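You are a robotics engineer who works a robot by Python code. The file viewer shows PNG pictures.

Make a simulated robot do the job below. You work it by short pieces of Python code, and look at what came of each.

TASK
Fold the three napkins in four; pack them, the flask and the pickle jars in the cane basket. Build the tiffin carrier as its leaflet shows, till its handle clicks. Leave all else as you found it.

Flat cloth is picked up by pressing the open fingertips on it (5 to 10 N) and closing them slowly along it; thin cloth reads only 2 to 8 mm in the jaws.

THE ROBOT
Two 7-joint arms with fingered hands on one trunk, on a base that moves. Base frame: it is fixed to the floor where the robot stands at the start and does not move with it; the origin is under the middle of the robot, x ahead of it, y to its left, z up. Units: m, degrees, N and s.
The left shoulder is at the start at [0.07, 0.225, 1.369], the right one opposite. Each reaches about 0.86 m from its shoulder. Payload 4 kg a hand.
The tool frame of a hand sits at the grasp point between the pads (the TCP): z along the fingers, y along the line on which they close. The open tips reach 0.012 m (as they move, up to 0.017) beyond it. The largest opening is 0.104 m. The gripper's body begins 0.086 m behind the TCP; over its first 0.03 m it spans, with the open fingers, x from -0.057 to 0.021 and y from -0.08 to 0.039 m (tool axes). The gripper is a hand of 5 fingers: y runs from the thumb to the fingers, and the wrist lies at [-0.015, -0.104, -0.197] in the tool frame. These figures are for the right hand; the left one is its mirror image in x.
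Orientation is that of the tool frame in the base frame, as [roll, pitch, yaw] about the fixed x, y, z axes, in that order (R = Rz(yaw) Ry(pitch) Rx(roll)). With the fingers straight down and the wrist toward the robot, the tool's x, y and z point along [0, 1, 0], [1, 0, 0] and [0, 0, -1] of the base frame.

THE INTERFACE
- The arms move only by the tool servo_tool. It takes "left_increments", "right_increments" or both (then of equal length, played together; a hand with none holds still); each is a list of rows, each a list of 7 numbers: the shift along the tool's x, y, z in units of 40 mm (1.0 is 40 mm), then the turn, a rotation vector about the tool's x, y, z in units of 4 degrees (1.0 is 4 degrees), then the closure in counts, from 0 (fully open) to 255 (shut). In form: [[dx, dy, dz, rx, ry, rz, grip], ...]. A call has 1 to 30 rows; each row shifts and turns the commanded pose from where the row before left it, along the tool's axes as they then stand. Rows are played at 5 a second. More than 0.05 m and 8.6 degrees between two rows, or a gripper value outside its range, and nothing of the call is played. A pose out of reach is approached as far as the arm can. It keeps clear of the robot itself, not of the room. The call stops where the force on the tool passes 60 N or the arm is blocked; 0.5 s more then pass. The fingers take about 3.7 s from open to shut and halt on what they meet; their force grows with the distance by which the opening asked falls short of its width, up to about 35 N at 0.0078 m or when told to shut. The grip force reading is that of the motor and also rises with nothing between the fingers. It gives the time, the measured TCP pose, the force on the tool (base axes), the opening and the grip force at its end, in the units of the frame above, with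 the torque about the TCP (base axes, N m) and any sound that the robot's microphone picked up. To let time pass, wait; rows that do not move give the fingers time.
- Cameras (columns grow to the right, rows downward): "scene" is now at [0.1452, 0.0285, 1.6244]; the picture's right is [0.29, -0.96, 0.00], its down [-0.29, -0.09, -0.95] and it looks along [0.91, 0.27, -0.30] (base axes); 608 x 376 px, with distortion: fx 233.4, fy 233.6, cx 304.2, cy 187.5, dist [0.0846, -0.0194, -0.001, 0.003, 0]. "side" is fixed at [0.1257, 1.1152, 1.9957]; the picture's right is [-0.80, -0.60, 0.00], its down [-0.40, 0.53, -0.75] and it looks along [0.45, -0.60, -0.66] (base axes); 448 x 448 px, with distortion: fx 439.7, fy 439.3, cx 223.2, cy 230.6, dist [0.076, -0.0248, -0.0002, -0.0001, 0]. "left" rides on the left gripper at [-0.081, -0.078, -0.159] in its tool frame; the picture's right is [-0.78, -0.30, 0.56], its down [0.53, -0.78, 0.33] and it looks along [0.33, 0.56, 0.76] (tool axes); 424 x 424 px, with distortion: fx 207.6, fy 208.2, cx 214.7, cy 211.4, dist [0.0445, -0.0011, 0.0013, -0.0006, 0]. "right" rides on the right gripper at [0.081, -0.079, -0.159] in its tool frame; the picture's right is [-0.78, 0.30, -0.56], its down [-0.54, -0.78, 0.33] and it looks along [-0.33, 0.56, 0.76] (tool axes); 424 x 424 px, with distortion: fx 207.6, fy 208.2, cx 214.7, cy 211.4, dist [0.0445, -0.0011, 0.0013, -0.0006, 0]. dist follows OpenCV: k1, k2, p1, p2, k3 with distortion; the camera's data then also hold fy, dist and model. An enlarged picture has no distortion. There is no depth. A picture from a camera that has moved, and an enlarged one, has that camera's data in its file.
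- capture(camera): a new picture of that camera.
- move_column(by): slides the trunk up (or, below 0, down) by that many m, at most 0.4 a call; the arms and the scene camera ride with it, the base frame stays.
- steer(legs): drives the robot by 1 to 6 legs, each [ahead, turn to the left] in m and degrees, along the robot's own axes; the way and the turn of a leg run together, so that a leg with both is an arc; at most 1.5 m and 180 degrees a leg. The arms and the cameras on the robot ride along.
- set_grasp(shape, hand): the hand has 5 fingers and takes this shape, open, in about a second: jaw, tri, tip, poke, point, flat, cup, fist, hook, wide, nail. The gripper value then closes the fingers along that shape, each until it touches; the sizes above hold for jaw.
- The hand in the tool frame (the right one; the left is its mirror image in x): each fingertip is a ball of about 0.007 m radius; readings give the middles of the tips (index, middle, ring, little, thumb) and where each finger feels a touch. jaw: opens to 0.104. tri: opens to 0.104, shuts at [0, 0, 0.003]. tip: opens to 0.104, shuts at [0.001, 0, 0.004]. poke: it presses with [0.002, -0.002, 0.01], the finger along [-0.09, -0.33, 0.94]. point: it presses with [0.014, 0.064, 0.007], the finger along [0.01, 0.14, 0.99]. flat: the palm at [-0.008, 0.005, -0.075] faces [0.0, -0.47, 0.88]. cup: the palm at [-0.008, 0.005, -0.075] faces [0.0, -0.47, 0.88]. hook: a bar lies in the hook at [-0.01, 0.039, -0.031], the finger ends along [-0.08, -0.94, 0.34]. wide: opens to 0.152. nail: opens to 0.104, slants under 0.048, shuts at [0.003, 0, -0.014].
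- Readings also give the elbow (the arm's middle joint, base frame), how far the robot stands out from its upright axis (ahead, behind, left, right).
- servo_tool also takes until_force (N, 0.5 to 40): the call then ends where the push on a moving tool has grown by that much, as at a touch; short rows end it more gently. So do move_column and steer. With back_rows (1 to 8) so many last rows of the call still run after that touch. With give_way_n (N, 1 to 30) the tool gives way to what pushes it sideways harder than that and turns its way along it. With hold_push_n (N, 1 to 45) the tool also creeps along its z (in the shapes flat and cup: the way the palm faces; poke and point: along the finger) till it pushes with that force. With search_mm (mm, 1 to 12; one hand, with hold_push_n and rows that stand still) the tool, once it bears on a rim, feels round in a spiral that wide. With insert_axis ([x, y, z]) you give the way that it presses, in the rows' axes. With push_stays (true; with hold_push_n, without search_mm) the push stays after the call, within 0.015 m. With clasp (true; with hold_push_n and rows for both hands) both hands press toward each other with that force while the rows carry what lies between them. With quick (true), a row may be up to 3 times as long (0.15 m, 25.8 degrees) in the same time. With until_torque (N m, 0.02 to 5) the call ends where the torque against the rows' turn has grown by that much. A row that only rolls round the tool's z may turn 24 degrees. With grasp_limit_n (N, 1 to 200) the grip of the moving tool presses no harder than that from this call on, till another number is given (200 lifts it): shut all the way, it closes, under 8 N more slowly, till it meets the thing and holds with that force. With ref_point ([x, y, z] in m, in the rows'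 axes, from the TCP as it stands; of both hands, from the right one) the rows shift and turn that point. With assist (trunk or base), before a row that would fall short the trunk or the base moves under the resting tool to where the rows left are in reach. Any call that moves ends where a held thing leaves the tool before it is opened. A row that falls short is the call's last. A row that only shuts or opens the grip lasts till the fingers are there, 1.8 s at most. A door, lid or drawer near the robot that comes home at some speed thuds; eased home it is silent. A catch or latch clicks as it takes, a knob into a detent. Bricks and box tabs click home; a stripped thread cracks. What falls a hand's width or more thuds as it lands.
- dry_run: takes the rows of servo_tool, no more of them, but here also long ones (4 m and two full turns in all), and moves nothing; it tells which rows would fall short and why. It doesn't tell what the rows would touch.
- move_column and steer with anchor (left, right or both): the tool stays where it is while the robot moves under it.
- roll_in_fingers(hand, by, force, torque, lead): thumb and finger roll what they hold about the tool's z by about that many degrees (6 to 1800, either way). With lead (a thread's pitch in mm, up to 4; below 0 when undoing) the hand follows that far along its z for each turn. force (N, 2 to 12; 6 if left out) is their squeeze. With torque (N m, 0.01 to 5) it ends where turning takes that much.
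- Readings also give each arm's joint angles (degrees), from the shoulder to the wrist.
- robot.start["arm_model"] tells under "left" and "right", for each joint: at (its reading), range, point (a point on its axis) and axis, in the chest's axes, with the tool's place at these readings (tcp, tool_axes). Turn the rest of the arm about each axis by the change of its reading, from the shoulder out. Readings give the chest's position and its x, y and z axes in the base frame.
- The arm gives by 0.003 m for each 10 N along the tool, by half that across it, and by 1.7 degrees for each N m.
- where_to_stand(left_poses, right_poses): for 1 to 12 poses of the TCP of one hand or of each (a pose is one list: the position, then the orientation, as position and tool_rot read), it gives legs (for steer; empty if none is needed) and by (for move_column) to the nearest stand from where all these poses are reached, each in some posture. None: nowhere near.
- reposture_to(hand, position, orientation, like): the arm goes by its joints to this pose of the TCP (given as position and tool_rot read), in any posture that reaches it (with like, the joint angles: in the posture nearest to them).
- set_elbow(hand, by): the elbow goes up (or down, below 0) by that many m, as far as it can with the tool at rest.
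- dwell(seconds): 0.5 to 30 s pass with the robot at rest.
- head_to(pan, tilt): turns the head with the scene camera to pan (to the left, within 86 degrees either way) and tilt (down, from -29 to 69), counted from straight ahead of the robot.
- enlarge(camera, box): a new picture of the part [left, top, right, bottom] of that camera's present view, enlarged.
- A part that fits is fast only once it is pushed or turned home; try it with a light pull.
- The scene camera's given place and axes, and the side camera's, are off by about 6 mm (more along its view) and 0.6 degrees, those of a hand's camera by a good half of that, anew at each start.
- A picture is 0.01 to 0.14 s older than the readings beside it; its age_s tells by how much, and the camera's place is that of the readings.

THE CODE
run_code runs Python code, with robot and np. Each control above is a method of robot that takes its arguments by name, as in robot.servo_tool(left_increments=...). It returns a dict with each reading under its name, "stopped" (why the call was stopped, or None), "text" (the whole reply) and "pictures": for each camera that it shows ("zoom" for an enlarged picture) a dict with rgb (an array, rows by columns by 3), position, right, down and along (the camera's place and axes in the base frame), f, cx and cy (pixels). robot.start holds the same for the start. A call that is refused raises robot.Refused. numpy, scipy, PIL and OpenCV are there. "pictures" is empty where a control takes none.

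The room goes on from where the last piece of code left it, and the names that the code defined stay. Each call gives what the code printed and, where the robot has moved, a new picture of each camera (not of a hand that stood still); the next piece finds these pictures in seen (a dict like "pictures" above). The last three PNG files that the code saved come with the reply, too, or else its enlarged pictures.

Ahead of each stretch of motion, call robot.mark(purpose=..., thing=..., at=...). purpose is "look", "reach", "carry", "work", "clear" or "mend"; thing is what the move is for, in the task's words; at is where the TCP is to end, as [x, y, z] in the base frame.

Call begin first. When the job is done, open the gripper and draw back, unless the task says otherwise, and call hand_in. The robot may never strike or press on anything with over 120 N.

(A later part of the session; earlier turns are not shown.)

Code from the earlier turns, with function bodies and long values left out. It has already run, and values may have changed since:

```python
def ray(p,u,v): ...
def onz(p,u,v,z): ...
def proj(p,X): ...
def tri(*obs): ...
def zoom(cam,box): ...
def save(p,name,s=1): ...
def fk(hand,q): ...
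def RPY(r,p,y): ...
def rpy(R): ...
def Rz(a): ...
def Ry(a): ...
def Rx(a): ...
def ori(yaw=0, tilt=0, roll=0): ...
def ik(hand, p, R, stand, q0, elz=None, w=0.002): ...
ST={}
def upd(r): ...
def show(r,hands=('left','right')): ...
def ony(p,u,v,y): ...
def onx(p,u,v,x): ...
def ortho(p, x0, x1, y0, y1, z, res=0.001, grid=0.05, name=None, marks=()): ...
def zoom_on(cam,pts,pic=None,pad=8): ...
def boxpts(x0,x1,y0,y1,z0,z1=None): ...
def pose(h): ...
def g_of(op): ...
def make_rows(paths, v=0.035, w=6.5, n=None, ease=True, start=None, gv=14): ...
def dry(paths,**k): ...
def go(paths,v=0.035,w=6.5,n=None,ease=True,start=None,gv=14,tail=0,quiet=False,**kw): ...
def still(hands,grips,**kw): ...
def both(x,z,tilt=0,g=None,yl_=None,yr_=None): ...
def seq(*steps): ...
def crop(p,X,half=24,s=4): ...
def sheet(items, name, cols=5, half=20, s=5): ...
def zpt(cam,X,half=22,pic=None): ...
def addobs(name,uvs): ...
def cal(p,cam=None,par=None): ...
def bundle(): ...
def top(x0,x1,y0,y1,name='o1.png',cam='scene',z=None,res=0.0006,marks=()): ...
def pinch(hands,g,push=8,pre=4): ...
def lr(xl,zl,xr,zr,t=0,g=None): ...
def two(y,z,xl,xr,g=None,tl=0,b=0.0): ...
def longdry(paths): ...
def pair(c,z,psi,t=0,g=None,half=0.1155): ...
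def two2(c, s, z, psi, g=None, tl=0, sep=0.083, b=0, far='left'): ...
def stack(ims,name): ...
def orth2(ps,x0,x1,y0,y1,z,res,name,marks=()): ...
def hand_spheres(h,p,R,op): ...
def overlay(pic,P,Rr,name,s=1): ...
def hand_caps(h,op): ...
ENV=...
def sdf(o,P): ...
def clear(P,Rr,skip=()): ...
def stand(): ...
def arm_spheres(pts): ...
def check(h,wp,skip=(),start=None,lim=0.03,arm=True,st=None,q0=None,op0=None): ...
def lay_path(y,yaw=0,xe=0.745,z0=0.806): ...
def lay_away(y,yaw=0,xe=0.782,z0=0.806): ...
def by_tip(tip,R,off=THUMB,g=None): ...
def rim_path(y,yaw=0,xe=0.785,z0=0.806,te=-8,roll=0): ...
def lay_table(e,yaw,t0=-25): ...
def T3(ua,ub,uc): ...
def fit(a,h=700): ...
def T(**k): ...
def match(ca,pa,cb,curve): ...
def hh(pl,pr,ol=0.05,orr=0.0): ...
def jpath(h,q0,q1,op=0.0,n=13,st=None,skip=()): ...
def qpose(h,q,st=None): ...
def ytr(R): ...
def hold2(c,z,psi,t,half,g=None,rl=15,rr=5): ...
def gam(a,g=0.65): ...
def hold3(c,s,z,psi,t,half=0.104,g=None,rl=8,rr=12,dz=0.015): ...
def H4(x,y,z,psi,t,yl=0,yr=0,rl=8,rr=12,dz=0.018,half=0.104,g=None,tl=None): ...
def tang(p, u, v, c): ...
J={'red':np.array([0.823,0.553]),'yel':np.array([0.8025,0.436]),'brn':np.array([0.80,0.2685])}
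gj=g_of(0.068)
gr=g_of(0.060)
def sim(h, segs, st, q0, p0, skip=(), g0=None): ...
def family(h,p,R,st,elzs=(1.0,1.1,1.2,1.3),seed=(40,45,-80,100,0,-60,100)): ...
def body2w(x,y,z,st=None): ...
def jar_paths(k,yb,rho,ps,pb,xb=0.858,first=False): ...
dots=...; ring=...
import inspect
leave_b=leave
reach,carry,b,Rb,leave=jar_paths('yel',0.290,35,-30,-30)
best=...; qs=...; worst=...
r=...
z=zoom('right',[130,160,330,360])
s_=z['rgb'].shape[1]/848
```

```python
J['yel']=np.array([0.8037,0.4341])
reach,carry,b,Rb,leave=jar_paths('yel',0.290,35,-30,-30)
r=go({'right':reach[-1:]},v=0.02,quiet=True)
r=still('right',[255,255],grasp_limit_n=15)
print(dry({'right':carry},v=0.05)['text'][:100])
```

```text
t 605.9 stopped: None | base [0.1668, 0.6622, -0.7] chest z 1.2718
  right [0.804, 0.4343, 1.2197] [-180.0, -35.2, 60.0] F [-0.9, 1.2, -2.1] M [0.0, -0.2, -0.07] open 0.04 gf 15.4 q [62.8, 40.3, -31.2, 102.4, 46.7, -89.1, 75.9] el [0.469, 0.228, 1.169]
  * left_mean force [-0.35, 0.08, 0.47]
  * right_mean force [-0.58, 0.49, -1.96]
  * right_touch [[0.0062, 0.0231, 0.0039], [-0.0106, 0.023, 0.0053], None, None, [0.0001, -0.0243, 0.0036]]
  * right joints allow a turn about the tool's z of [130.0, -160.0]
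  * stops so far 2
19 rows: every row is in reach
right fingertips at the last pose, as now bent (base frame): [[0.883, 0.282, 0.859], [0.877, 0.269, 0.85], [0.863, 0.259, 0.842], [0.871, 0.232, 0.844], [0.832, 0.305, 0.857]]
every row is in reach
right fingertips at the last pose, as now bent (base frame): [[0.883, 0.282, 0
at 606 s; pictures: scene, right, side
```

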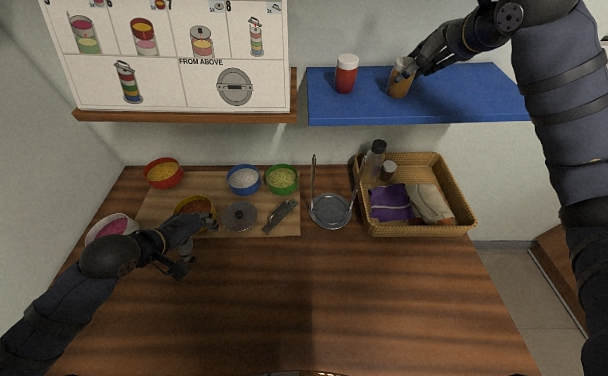

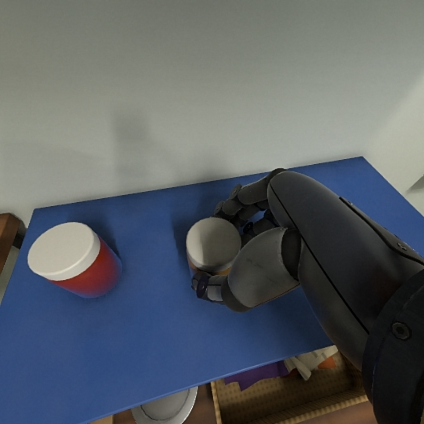

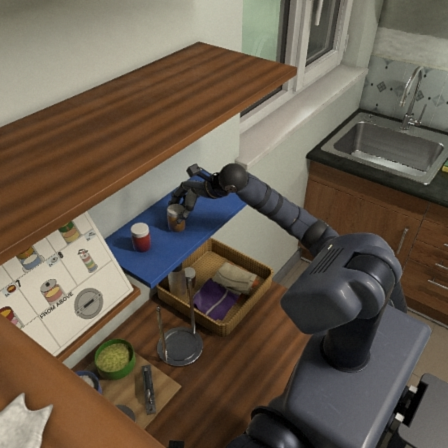

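```python
zr=zoom('right',[10,190,150,330]);dots(zr,ring(J['red'],0.022,1.238),'a.png')
del ENV['jyel']
robot.mark(purpose='carry',thing='pickle jar (yellow) into the cane basket',at=b.tolist())
r=go({'right':carry[:-2]},v=0.035)
```

```text
t 610.7 stopped: None | base [0.1668, 0.6622, -0.7] chest z 1.2716
  right [0.8533, 0.283, 0.9002] [-179.8, -34.6, 60.0] F [-2.4, 0.4, -0.8] M [-0.14, -0.11, -0.01] open 0.0398 gf 15.2 q [32.2, 36.5, -18.5, 67.0, 48.7, -44.7, 38.0] el [0.391, 0.243, 1.054]
  * right_touch [[0.0065, 0.0221, 0.0035], [-0.0094, 0.0237, 0.0042], None, None, [0.0005, -0.0236, 0.0031]]
  * right joints allow a turn about the tool's z of [90.0, -60.0]
  * stops so far 2
at 611 s; pictures: scene, right, side, a.png
```

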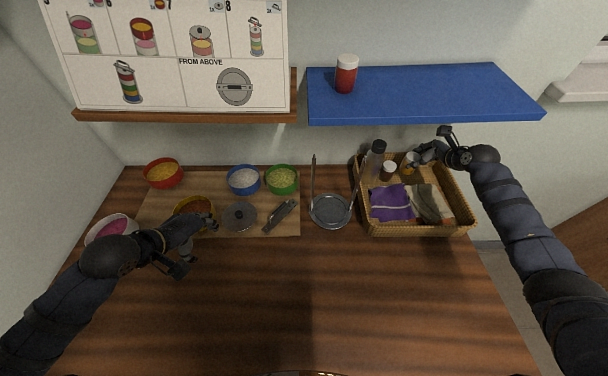

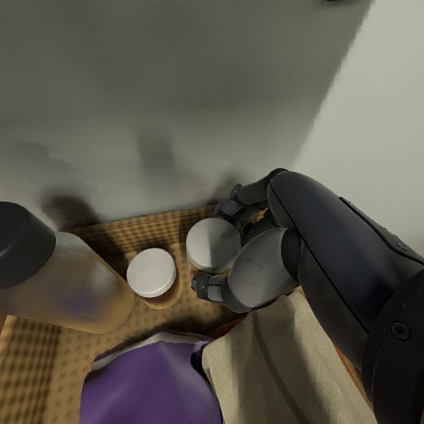

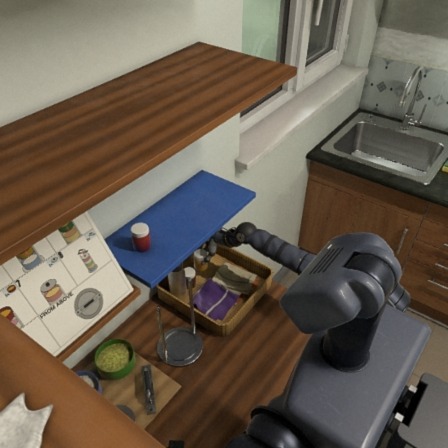

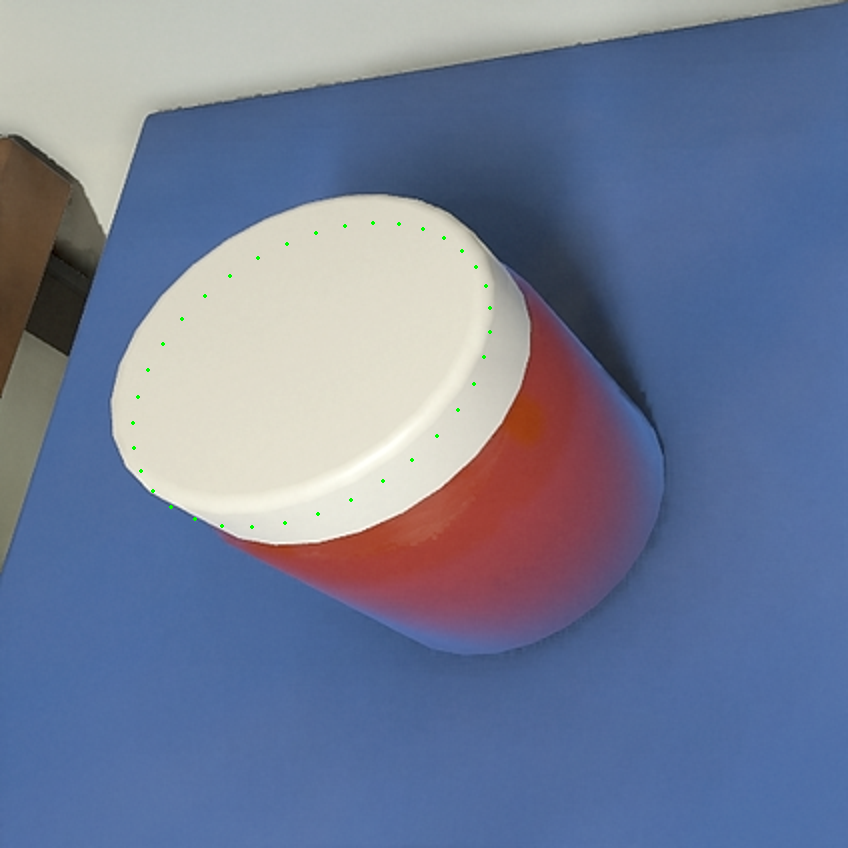

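```python
print(onz(zr,303/2,350/2,1.238))
z=zoom('right',[110,170,330,390]);dots(z,np.vstack([ring([0.858,0.290],0.024,0.805),ring([0.858,0.344],0.022,0.870),ring([0.857,0.237],0.024,0.805)]),'a.png')
z=cal(zoom_on('scene',boxpts(0.75,0.92,0.15,0.46,0.82)),'scene') if False else zoom_on('scene',boxpts(0.75,0.92,0.15,0.46,0.82))
dots(z,np.vstack([ring([0.858,0.290],0.024,0.805),ring([0.858,0.344],0.022,0.870),ring([0.857,0.237],0.024,0.805)]),'b.png')
```

```text
[0.8254 0.555  1.238 ]
at 611 s; pictures: a.png, b.png
```

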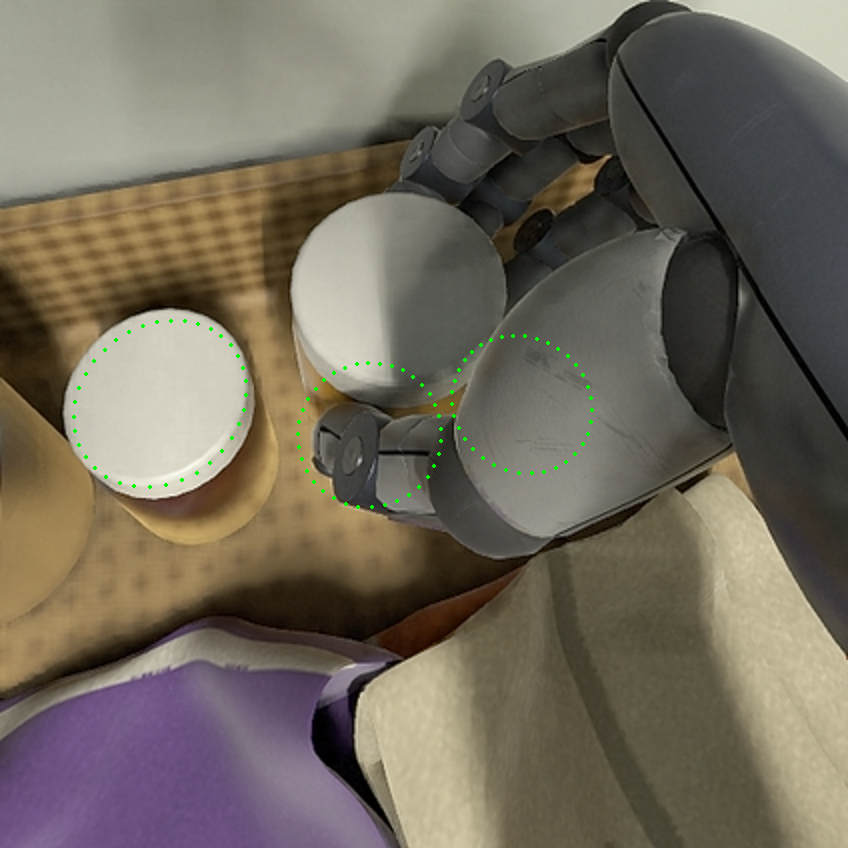

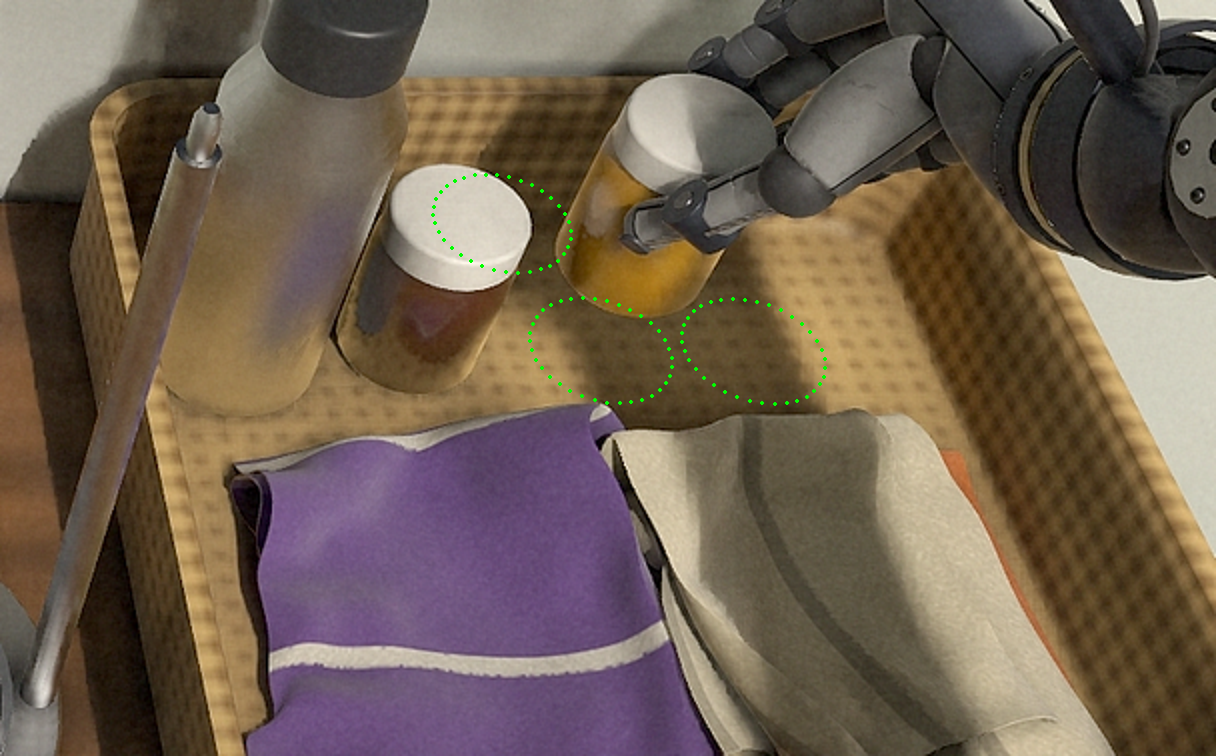

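```python
r=go({'right':carry[-2:]},v=0.02,quiet=True)
if not r['stopped']:
    r=go({'right':[(b+[0,0,-0.004],Rb)]},v=0.003,ease=False,until_force=6)
leave_y=leave
ENV['jyel']=('c',[0.858,0.290],0.024,0.805,0.873)
J['red']=np.array([0.8245,0.554])
```

```text
t 613.7 stopped: stopped in row 5 (right hand): the force on the tool changed by as much as was asked; the commanded pose now lies on the row's line, as far along as the tool got | base [0.1668, 0.6622, -0.7] chest z 1.2716
  right [0.8575, 0.2901, 0.8528] [179.6, -34.8, 60.3] F [-0.2, 0.3, 0.8] M [0.09, 0.0, 0.03] open 0.0398 gf 15.0 q [32.1, 32.6, -19.5, 58.8, 50.0, -37.8, 32.4] el [0.397, 0.262, 1.043]
  * right_touch [[0.0059, 0.0225, 0.0038], [-0.0095, 0.0222, 0.0038], None, None, [0.0006, -0.0238, 0.003]]
  * right joints allow a turn about the tool's z of [80.0, -10.0]
  * stops so far 2
  * stopped in row 5 (right hand) the force on the tool changed by as much as was asked; the commanded pose now lies on the row's line, as far along as the tool got
at 614 s; pictures: scene, right, side
```

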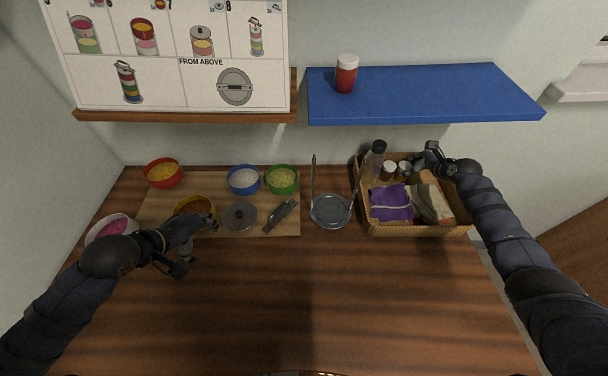

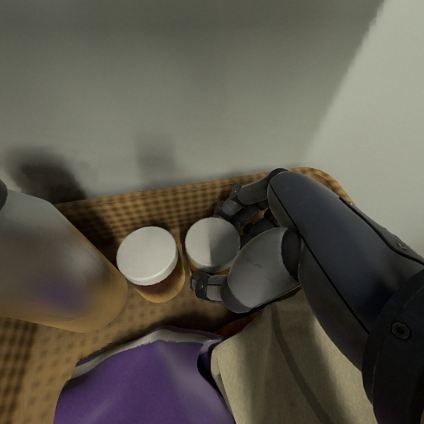

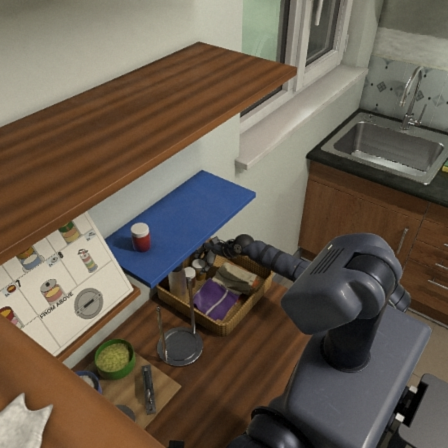

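```python
res=[]
for HGt in (0.046,0.050,0.054):
  for rho in (10,18,25,35):
    for pb in (-30,-15,0,10):
      for tl in (0,):
        for yb in (0.235,):
          for xb in (0.854,0.858):
            Rb_=ori(pb,tl,rho);bb=np.array([xb,yb,0.8065+HGt])
            c={}
            for dz in (0,0.015,0.03):
                for op in (0.044,0.060):
                    cc=clear(*hand_spheres('right',bb+[0,0,dz],Rb_,op))
                    for k,v in cc.items(): c[k]=min(c.get(k,9),v)
            m=min(c,key=c.get);res.append((round(c[m],4),m,HGt,rho,pb,xb,{k:round(v,3) for k,v in c.items() if v<0.02}))
res.sort(key=lambda x:-x[0])
for x in res[:14]: print(x)
```

```text
(0.007, 'bkB', 0.054, 10, -15, 0.854, {'bkB': 0.007, 'bkR': 0.01, 'br0.215': 0.019, 'nap': 0.011})
(0.0066, 'bkR', 0.054, 18, -15, 0.854, {'bkB': 0.007, 'bkR': 0.007, 'nap': 0.011})
(0.0062, 'bkR', 0.054, 10, -30, 0.854, {'bkB': 0.01, 'bkR': 0.006, 'nap': 0.011, 'jyel': 0.017})
(0.0058, 'bkB', 0.054, 10, 0, 0.854, {'bkB': 0.006, 'bkR': 0.018, 'br0.215': 0.017, 'nap': 0.011})
(0.0057, 'bkB', 0.05, 10, -15, 0.854, {'bkB': 0.006, 'bkR': 0.009, 'nap': 0.007})
(0.0056, 'bkB', 0.054, 10, -30, 0.858, {'bkB': 0.006, 'bkR': 0.006, 'br0.215': 0.02, 'nap': 0.012, 'jyel': 0.015})
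(0.0049, 'bkR', 0.05, 18, -15, 0.854, {'bkB': 0.006, 'bkR': 0.005, 'nap': 0.007})
(0.0045, 'bkB', 0.05, 10, 0, 0.854, {'bkB': 0.005, 'bkR': 0.017, 'nap': 0.007})
(0.0044, 'bkB', 0.054, 18, 0, 0.854, {'bkB': 0.004, 'bkR': 0.015, 'nap': 0.011})
(0.0043, 'bkR', 0.05, 10, -30, 0.854, {'bkB': 0.008, 'bkR': 0.004, 'nap': 0.007, 'jyel': 0.017})
(0.0043, 'bkR', 0.05, 10, -30, 0.858, {'bkB': 0.005, 'bkR': 0.004, 'nap': 0.008, 'jyel': 0.015})
(0.0033, 'bkB', 0.054, 18, -15, 0.858, {'bkB': 0.003, 'bkR': 0.007, 'nap': 0.011})
(0.0032, 'bkB', 0.05, 18, 0, 0.854, {'bkB': 0.003, 'bkR': 0.013, 'nap': 0.007})
(0.0031, 'bkR', 0.046, 10, -30, 0.854, {'bkB': 0.008, 'bkR': 0.003, 'nap': 0.003, 'jyel': 0.017})
at 614 s; pictures: none, as the robot has not moved
```

```python
HG=0.053
for ps in (-30,-15):
    reach,carry,b,Rb,leave=jar_paths('red',0.237,15,ps,-15,xb=0.854)
    carry[4]=(np.array([0.68,0.245,0.935]),Rb);carry[5]=(np.array([0.79,0.237,0.915]),Rb);carry[6]=(b+[-0.004,0,0.04],Rb);carry[7]=(b+[0,0,0.022],Rb)
    leave=[(b+[-0.003,0,0.035],Rb,gr),(b+[-0.06,0,0.05],Rb,gr),(np.array([0.66,0.26,0.94]),Rb,gj)]
    best,worst,qs,_,_=sim('right',[(leave_y[:2],0.060,('jyel',)),(leave_y[2:]+reach,0.068,('jred',)),(carry,0.044,('jred',)),(leave,0.060,('jred',))],stand(),ST['right_joint angles'],pose('right'))
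    print({k:v for k,v in best.items() if v[0]<0.03},worst);print(np.array(qs))
    print(dry({'right':leave_y+reach},v=0.06)['text'][:100])
```

```text
{'blue': (0.015, [0.8, 0.24, 0.91]), 'leaflet': (0.028, [0.82, 0.55, 1.24]), 'bkB': (0.008, [0.86, 0.29, 0.87]), 'bkR': (0.014, [0.85, 0.24, 0.87]), 'jbrn': (0.017, [0.86, 0.29, 0.87]), 'br0.215': (0.021, [0.84, 0.24, 0.9]), 'nap': (0.017, [0.86, 0.29, 0.87]), 'arm:blue': (0.013, [0.84, 0.24, 0.9]), 'arm:br0.215': (0.021, [0.84, 0.24, 0.9]), 'jyel': (0.022, [0.85, 0.24, 0.87])} 1.887010725177536e-05
[[ 21.  44. -13.  82.  50. -47.  43.]
 [ 93.  24. -68.  84.  53. -96.  85.]
 [ 60.  46. -74.  50.  81. -32.  21.]
 [ 52.  84. -76. 109.  52. -35.  64.]]
34 rows: every row is in reach
right fingertips at the last pose, as now bent (base frame): [[0.77, 0.505, 1.281], [0.761, 0.491, 1.277], [0.747, 0.478, 1.275], [0.749, 0.457, 1.283], [0.718, 0.528, 1.281]]
every row is in reach
right fingertips at the last pose, as now bent (base frame): [[0.77, 0.505, 1.
{'blue': (0.015, [0.8, 0.24, 0.91]), 'bkB': (0.008, [0.86, 0.29, 0.87]), 'bkR': (0.014, [0.85, 0.24, 0.87]), 'jbrn': (0.017, [0.86, 0.29, 0.87]), 'br0.215': (0.021, [0.84, 0.24, 0.9]), 'nap': (0.017, [0.86, 0.29, 0.87]), 'arm:blue': (0.015, [0.8, 0.24, 0.91]), 'arm:br0.215': (0.021, [0.84, 0.24, 0.9]), 'jyel': (0.022, [0.85, 0.24, 0.87])} 1.3026659484188656e-05
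[[ 21.  44. -13.  82.  50. -47.  43.]
 [ 83.  24. -53.  84.  49. -95.  65.]
 [ 51.  43. -52.  50.  68. -40.  17.]
 [ 29.  82. -51. 109.  53. -37.  60.]]
35 rows: every row is in reach
right fingertips at the last pose, as now bent (base frame): [[0.738, 0.517, 1.271], [0.733, 0.501, 1.267], [0.723, 0.485, 1.265], [0.73, 0.465, 1.273], [0.682, 0.526, 1.27]]
every row is in reach
right fingertips at the last pose, as now bent (base frame): [[0.738, 0.517, 1
at 614 s; pictures: scene, side
```

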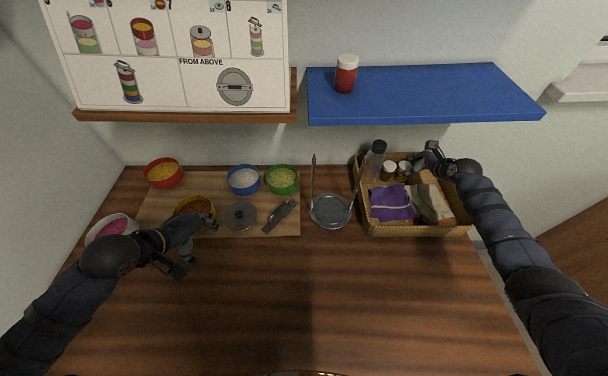

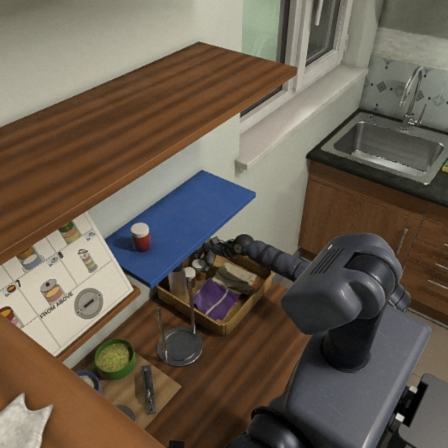

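```python
reach,carry,b,Rb,leave=jar_paths('red',0.237,15,-20,-15,xb=0.854)
Rt=ori(-15,16,15)
carry[3]=(carry[3][0],ori(-17,12,15))
carry[4]=(np.array([0.68,0.245,0.94]),Rt);carry[5]=(np.array([0.79,0.237,0.912]),Rt);carry[6]=(b+[-0.010,0,0.036],ori(-15,7,15));carry[7]=(b+[0,0,0.018],Rb)
leave=[(b+[-0.003,0,0.032],Rb,gr),(b+[-0.06,0,0.05],Rt,gr),(np.array([0.66,0.26,0.94]),ori(-15,25,15),gj)]
best,worst,qs,_,_=sim('right',[(leave_y[:2],0.060,('jyel',)),(leave_y[2:]+reach,0.068,('jred',)),(carry,0.044,('jred',)),(leave,0.060,('jred',))],stand(),ST['right_joint angles'],pose('right'))
print({k:v for k,v in best.items() if v[0]<0.045},worst);print(np.array(qs))
print(dry({'right':leave_y+reach},v=0.06)['text'][:100])
```

```text
{'table': (0.042, [0.86, 0.29, 0.87]), 'wall': (0.039, [0.85, 0.24, 0.88]), 'blue': (0.027, [0.8, 0.27, 0.92]), 'leaflet': (0.038, [0.82, 0.55, 1.23]), 'upper': (0.043, [0.79, 0.51, 1.28]), 'bkB': (0.008, [0.86, 0.29, 0.87]), 'bkR': (0.014, [0.85, 0.24, 0.87]), 'bkfloor': (0.036, [0.86, 0.29, 0.87]), 'jbrn': (0.017, [0.86, 0.29, 0.87]), 'br0.215': (0.034, [0.85, 0.24, 0.88]), 'nap': (0.017, [0.86, 0.29, 0.87]), 'arm:blue': (0.026, [0.85, 0.24, 0.89]), 'arm:upper': (0.042, [0.79, 0.51, 1.28]), 'arm:br0.215': (0.034, [0.85, 0.24, 0.88]), 'jyel': (0.022, [0.85, 0.24, 0.88])} 3.23483656202251e-05
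[[ 21.  44. -13.  82.  50. -47.  43.]
 [ 86.  24. -58.  85.  50. -95.  72.]
 [ 59.  46. -74.  50.  80. -32.  20.]
 [  7.  83. -44. 118. -17. -39. 119.]]
35 rows: every row is in reach
right fingertips at the last pose, as now bent (base frame): [[0.735, 0.515, 1.27], [0.729, 0.5, 1.267], [0.718, 0.485, 1.264], [0.723, 0.464, 1.273], [0.68, 0.529, 1.27]]
every row is in reach
right fingertips at the last pose, as now bent (base frame): [[0.735, 0.515, 1
at 614 s; pictures: scene, side
```

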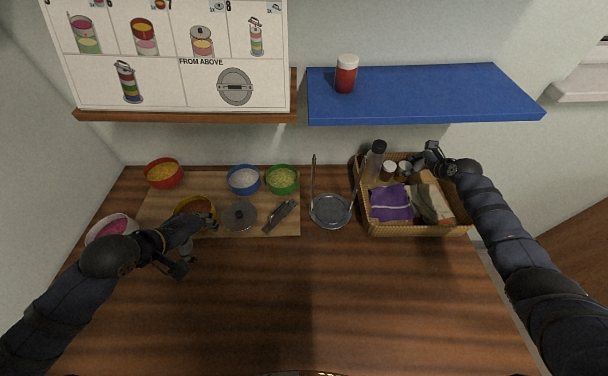

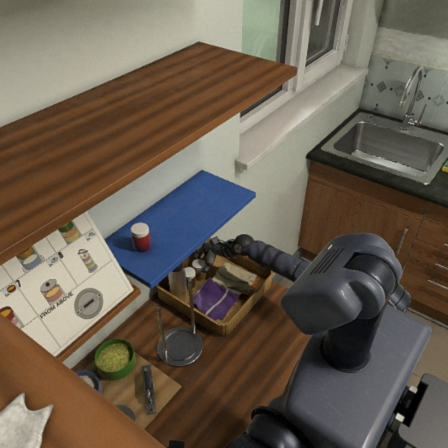

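```python
robot.mark(purpose='clear',thing='pickle jar (yellow)',at=leave_y[1][0].tolist())
r=go({'right':[(pose('right')[0],pose('right')[1],gr)]},gv=40,grasp_limit_n=200,quiet=True)
print(ST['right_opening'])
r=go({'right':leave_y[:2]},v=0.025,quiet=True)
if not r['stopped']:
    robot.mark(purpose='reach',thing='pickle jar (red)',at=reach[-1][0].tolist())
    r=go({'right':leave_y[2:]+reach[:-1]},v=0.04)
z=zoom('right',[130,160,330,360])
dots(z,ring(J['red'],0.023,1.239),'a.png')
```

```text
0.0588
t 622.1 stopped: None | base [0.1668, 0.6622, -0.7] chest z 1.2716
  right [0.8182, 0.5341, 1.2551] [-179.9, -14.7, 70.1] F [-0.5, 0.1, -1.1] M [0.18, -0.04, 0.23] open 0.0664 gf 0.1 q [96.3, 29.6, -68.8, 84.8, 61.3, -90.8, 73.6] el [0.525, 0.286, 1.312]
  * right joints allow a turn about the tool's z of [80.0, -130.0]
  * stops so far 2
at 622 s; pictures: scene, right, side, a.png
```

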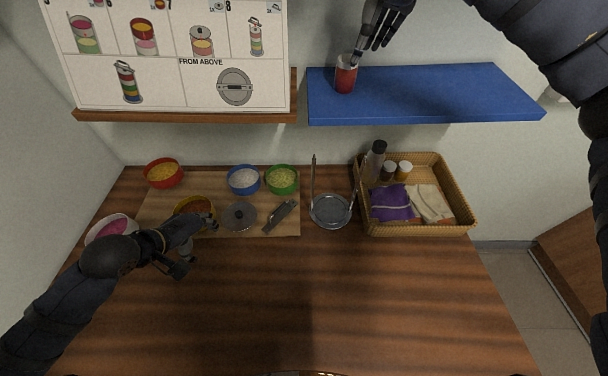

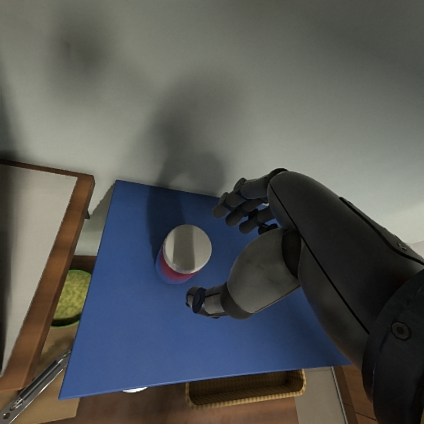

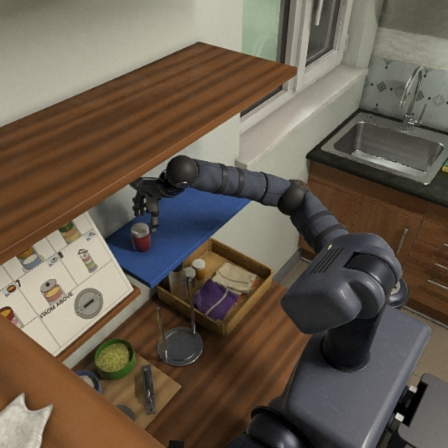

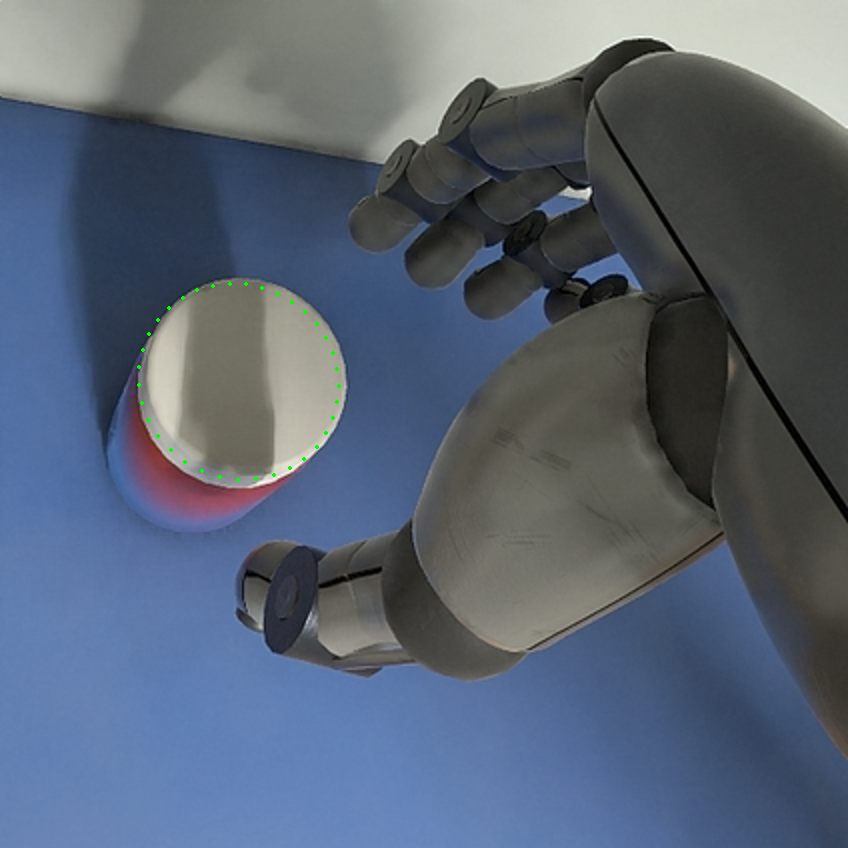

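```python
reach[-1]=(reach[-1][0]+[0.0003,-0.001,0],)+reach[-1][1:]
r=go({'right':reach[-1:]},v=0.02,quiet=True)
r=still('right',[255,255],grasp_limit_n=15)
del ENV['jred']
d=dry({'right':carry},v=0.05);print(d['text'][:100])
check('right',carry,op0=0.044,lim=0.04)
```

```text
t 625.3 stopped: None | base [0.1668, 0.6622, -0.7] chest z 1.2716
  right [0.8245, 0.5548, 1.2261] [-179.8, -15.2, 70.1] F [0.0, 2.1, -1.1] M [-0.1, -0.12, -0.01] open 0.0389 gf 14.5 q [93.5, 27.6, -69.8, 84.9, 58.7, -88.6, 76.2] el [0.532, 0.297, 1.297]
  * left_mean force [-0.01, 0.35, -0.73]
  * right_mean force [-0.31, 1.81, -1.23]
  * right_touch [[0.005, 0.0229, 0.0037], [-0.0092, 0.023, 0.0044], None, None, [0.0019, -0.0221, 0.0035]]
  * right joints allow a turn about the tool's z of [80.0, -130.0]
  * stops so far 2
23 rows: every row is in reach
right fingertips at the last pose, as now bent (base frame): [[0.882, 0.236, 0.864], [0.879, 0.22, 0.86], [0.868, 0.204, 0.859], [0.88, 0.184, 0.867], [0.828, 0.245, 0.864]]
every row is in reach
right fingertips at the last pose, as now bent (base frame): [[0.882, 0.236, 0
{'blue': (0.036, [0.629, 0.433, 1.147]), 'leaflet': (0.038, [0.813, 0.555, 1.245]), 'bkB': (0.015, [0.854, 0.237, 0.866]), 'bkR': (0.014, [0.854, 0.237, 0.866]), 'br0.215': (0.038, [0.854, 0.237, 0.876]), 'nap': (0.017, [0.854, 0.237, 0.866]), 'jyel': (0.022, [0.854, 0.237, 0.876]), 'arm:blue': (0.029, [0.854, 0.237, 0.876]), 'arm:br0.215': (0.038, [0.854, 0.237, 0.876])} ik miss 0.0 q [ 68.  47. -93.  50.  92. -26.  22.]
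at 625 s; pictures: scene, right, side
```

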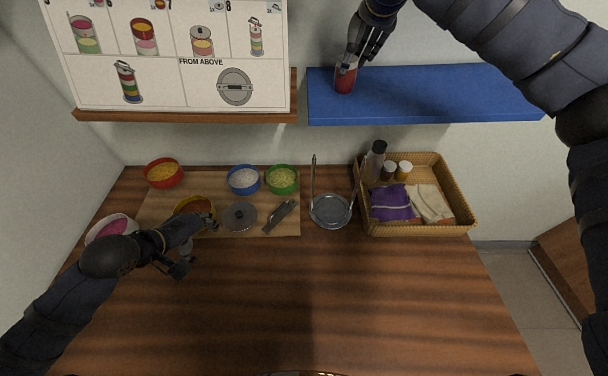

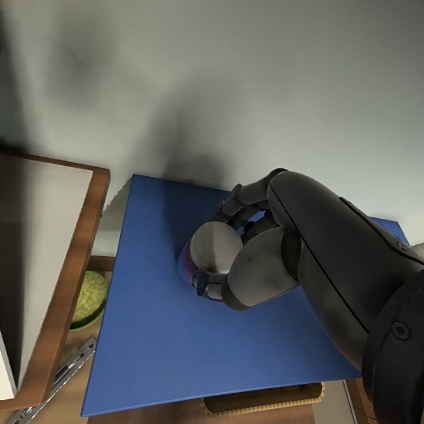

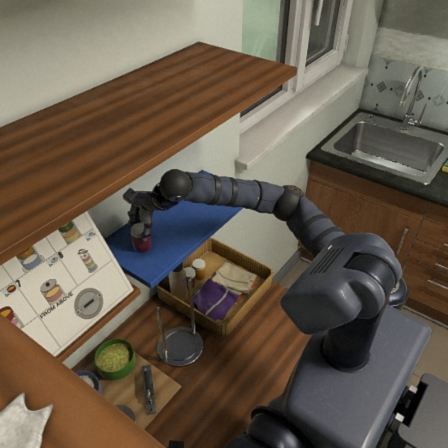

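```python
robot.mark(purpose='carry',thing='pickle jar (red) into the cane basket',at=b.tolist())
r=go({'right':carry[:5]},v=0.035)
check('right',carry[5:],op0=0.044,lim=0.04)
```

```text
t 629.9 stopped: None | base [0.1668, 0.6622, -0.7] chest z 1.2714
  right [0.6803, 0.2445, 0.9395] [164.4, -15.1, 74.8] F [-0.5, 0.8, -1.6] M [0.0, 0.06, 0.06] open 0.0392 gf 14.5 q [49.4, 84.2, -80.9, 111.5, 8.5, -30.2, 102.0] el [0.272, 0.11, 1.239]
  * right_touch [[0.0053, 0.0222, 0.0037], [-0.0102, 0.0234, 0.0035], None, None, [0.0004, -0.0223, 0.0033]]
  * right joints allow a turn about the tool's z of [130.0, -330.0]
  * stops so far 2
{'bkB': (0.015, [0.854, 0.237, 0.866]), 'bkR': (0.014, [0.854, 0.237, 0.866]), 'br0.215': (0.039, [0.854, 0.237, 0.875]), 'nap': (0.017, [0.854, 0.237, 0.866]), 'jyel': (0.022, [0.854, 0.237, 0.875]), 'arm:blue': (0.031, [0.854, 0.237, 0.875]), 'arm:br0.215': (0.039, [0.854, 0.237, 0.875])} ik miss 0.0 q [ 66.  47. -89.  50.  89. -27.  22.]
at 630 s; pictures: scene, right, side
```

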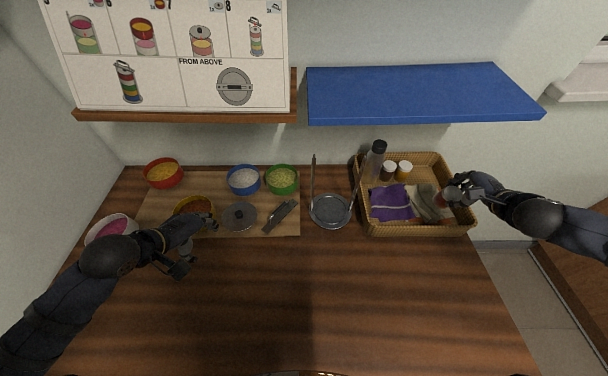

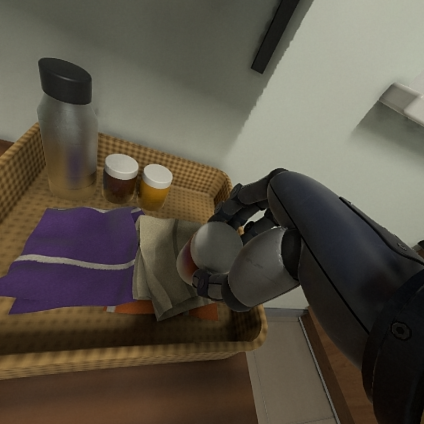

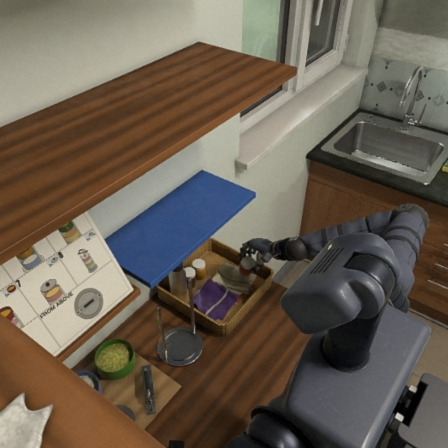

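```python
r=go({'right':carry[5:7]},v=0.025)
print(clear(*arm_spheres(ik('right',*pose('right'),stand(),ST['right_joint angles'])[3]))['blue'])
z=zoom('right',[110,170,330,390]);dots(z,np.vstack([ring([0.854,0.237],0.024,0.805),ring([0.858,0.290],0.022,0.873)]),'a.png')
```

```text
t 632.0 stopped: None | base [0.1668, 0.6622, -0.7] chest z 1.2709
  right [0.8449, 0.2361, 0.8956] [172.4, -14.8, 75.4] F [-1.3, 0.5, -1.4] M [-0.19, -0.21, 0.1] open 0.0392 gf 15.2 q [78.2, 53.6, -110.2, 65.5, 66.8, -16.1, 56.5] el [0.435, 0.179, 1.221]
  * right_touch [[0.0049, 0.0213, 0.0041], [-0.0097, 0.0229, 0.0033], None, None, [0.0012, -0.0216, 0.0028]]
  * right joints allow a turn about the tool's z of [100.0, 0.0]
  * stops so far 2
0.03464103711557067
at 632 s; pictures: scene, right, side, a.png
```

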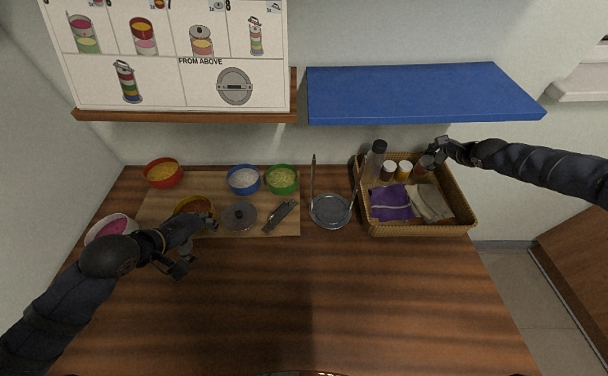

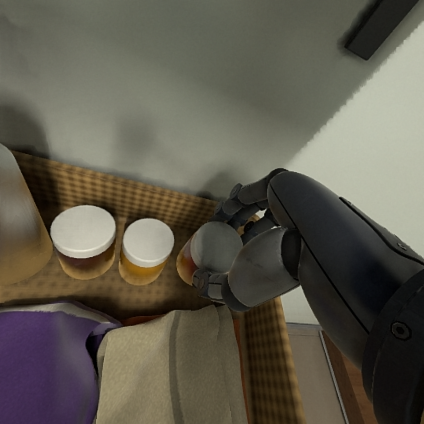

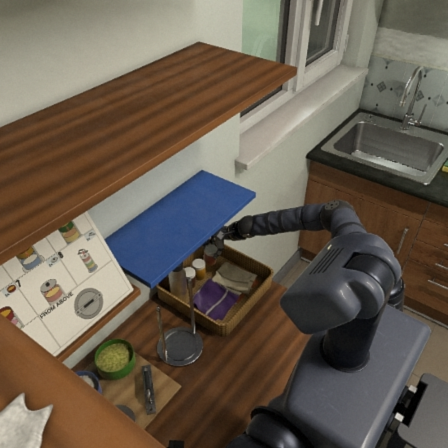

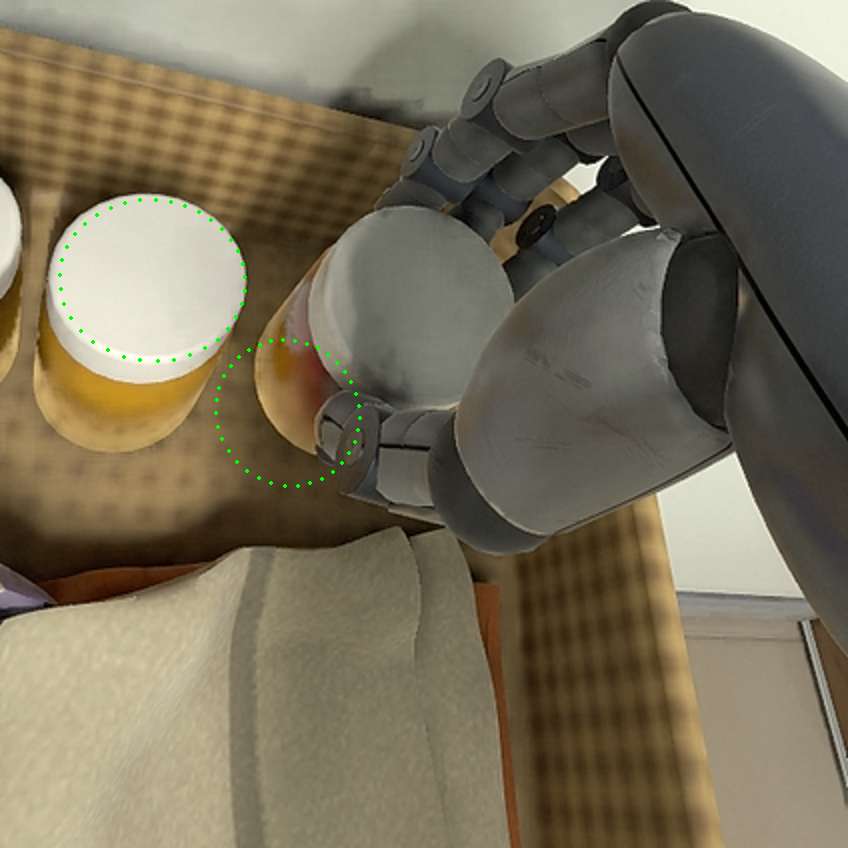

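```python
b[1]=0.235
wp=[(b+[0,0,0.018],Rb),(b+[0,0,0.008],Rb)]
d=dry({'right':wp+[(b+[0,0,-0.004],Rb)]},v=0.02)
if 'every row' in d['text']:
    r=go({'right':wp},v=0.015,quiet=True)
    if not r['stopped']:
        r=go({'right':[(b+[0,0,-0.004],Rb)]},v=0.003,ease=False,until_force=6)
```

```text
5 rows: every row is in reach
right fingertips at the last pose, as now bent (base frame): [[0.881, 0.236, 0.852], [0.878, 0.219, 0.847], [0.868, 0.204, 0.847], [0.867, 0.186, 0.854], [0.828, 0.243, 0.851]]
t 634.9 stopped: stopped in row 4 (right hand): the force on the tool changed by as much as was asked; the commanded pose now lies on the row's line, as far along as the tool got | base [0.1669, 0.6622, -0.7] chest z 1.2716
  right [0.8543, 0.2349, 0.8597] [179.8, -15.1, 75.3] F [-0.9, 0.7, 0.5] M [-0.12, -0.05, 0.12] open 0.0393 gf 14.8 q [72.8, 45.5, -106.2, 48.4, 105.6, -21.2, 16.9] el [0.463, 0.212, 1.194]
  * right_touch [[0.0051, 0.0236, 0.0046], [-0.0091, 0.0227, 0.0035], None, None, [0.0023, -0.0225, 0.0033]]
  * right joints allow a turn about the tool's z of [0.0, 0.0]
  * stops so far 2
  * stopped in row 4 (right hand) the force on the tool changed by as much as was asked; the commanded pose now lies on the row's line, as far along as the tool got
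at 635 s; pictures: scene, right, side
```

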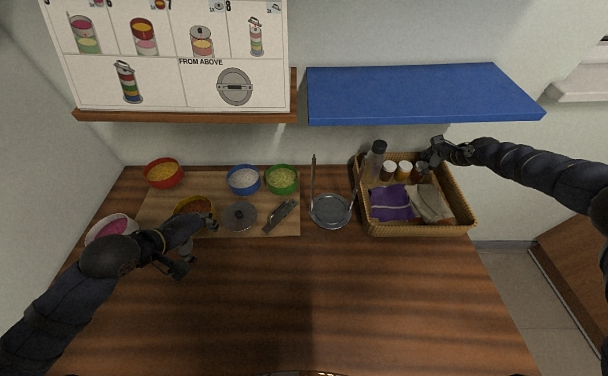

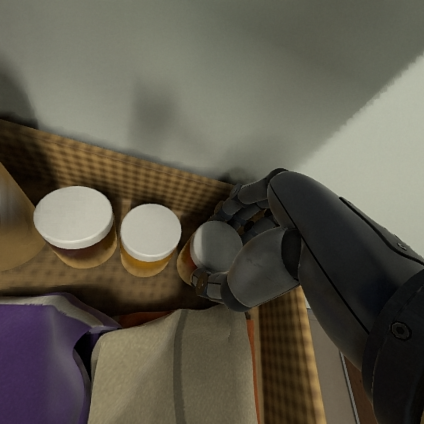

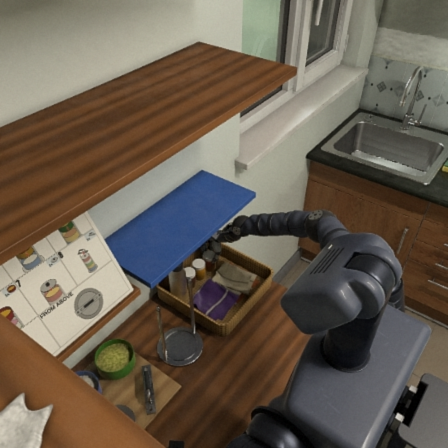

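```python
ENV['jred']=('c',[0.854,0.235],0.024,0.805,0.873)
z=zoom('scene',[50,0,300,125]);save(z,'a.png',2)
z=zoom('scene',[255,145,375,245]);save(z,'b.png',2)
z=zoom('side',[125,290,225,420]);save(z,'c.png',2)
```

```text
at 635 s; pictures: a.png, b.png, c.png
```

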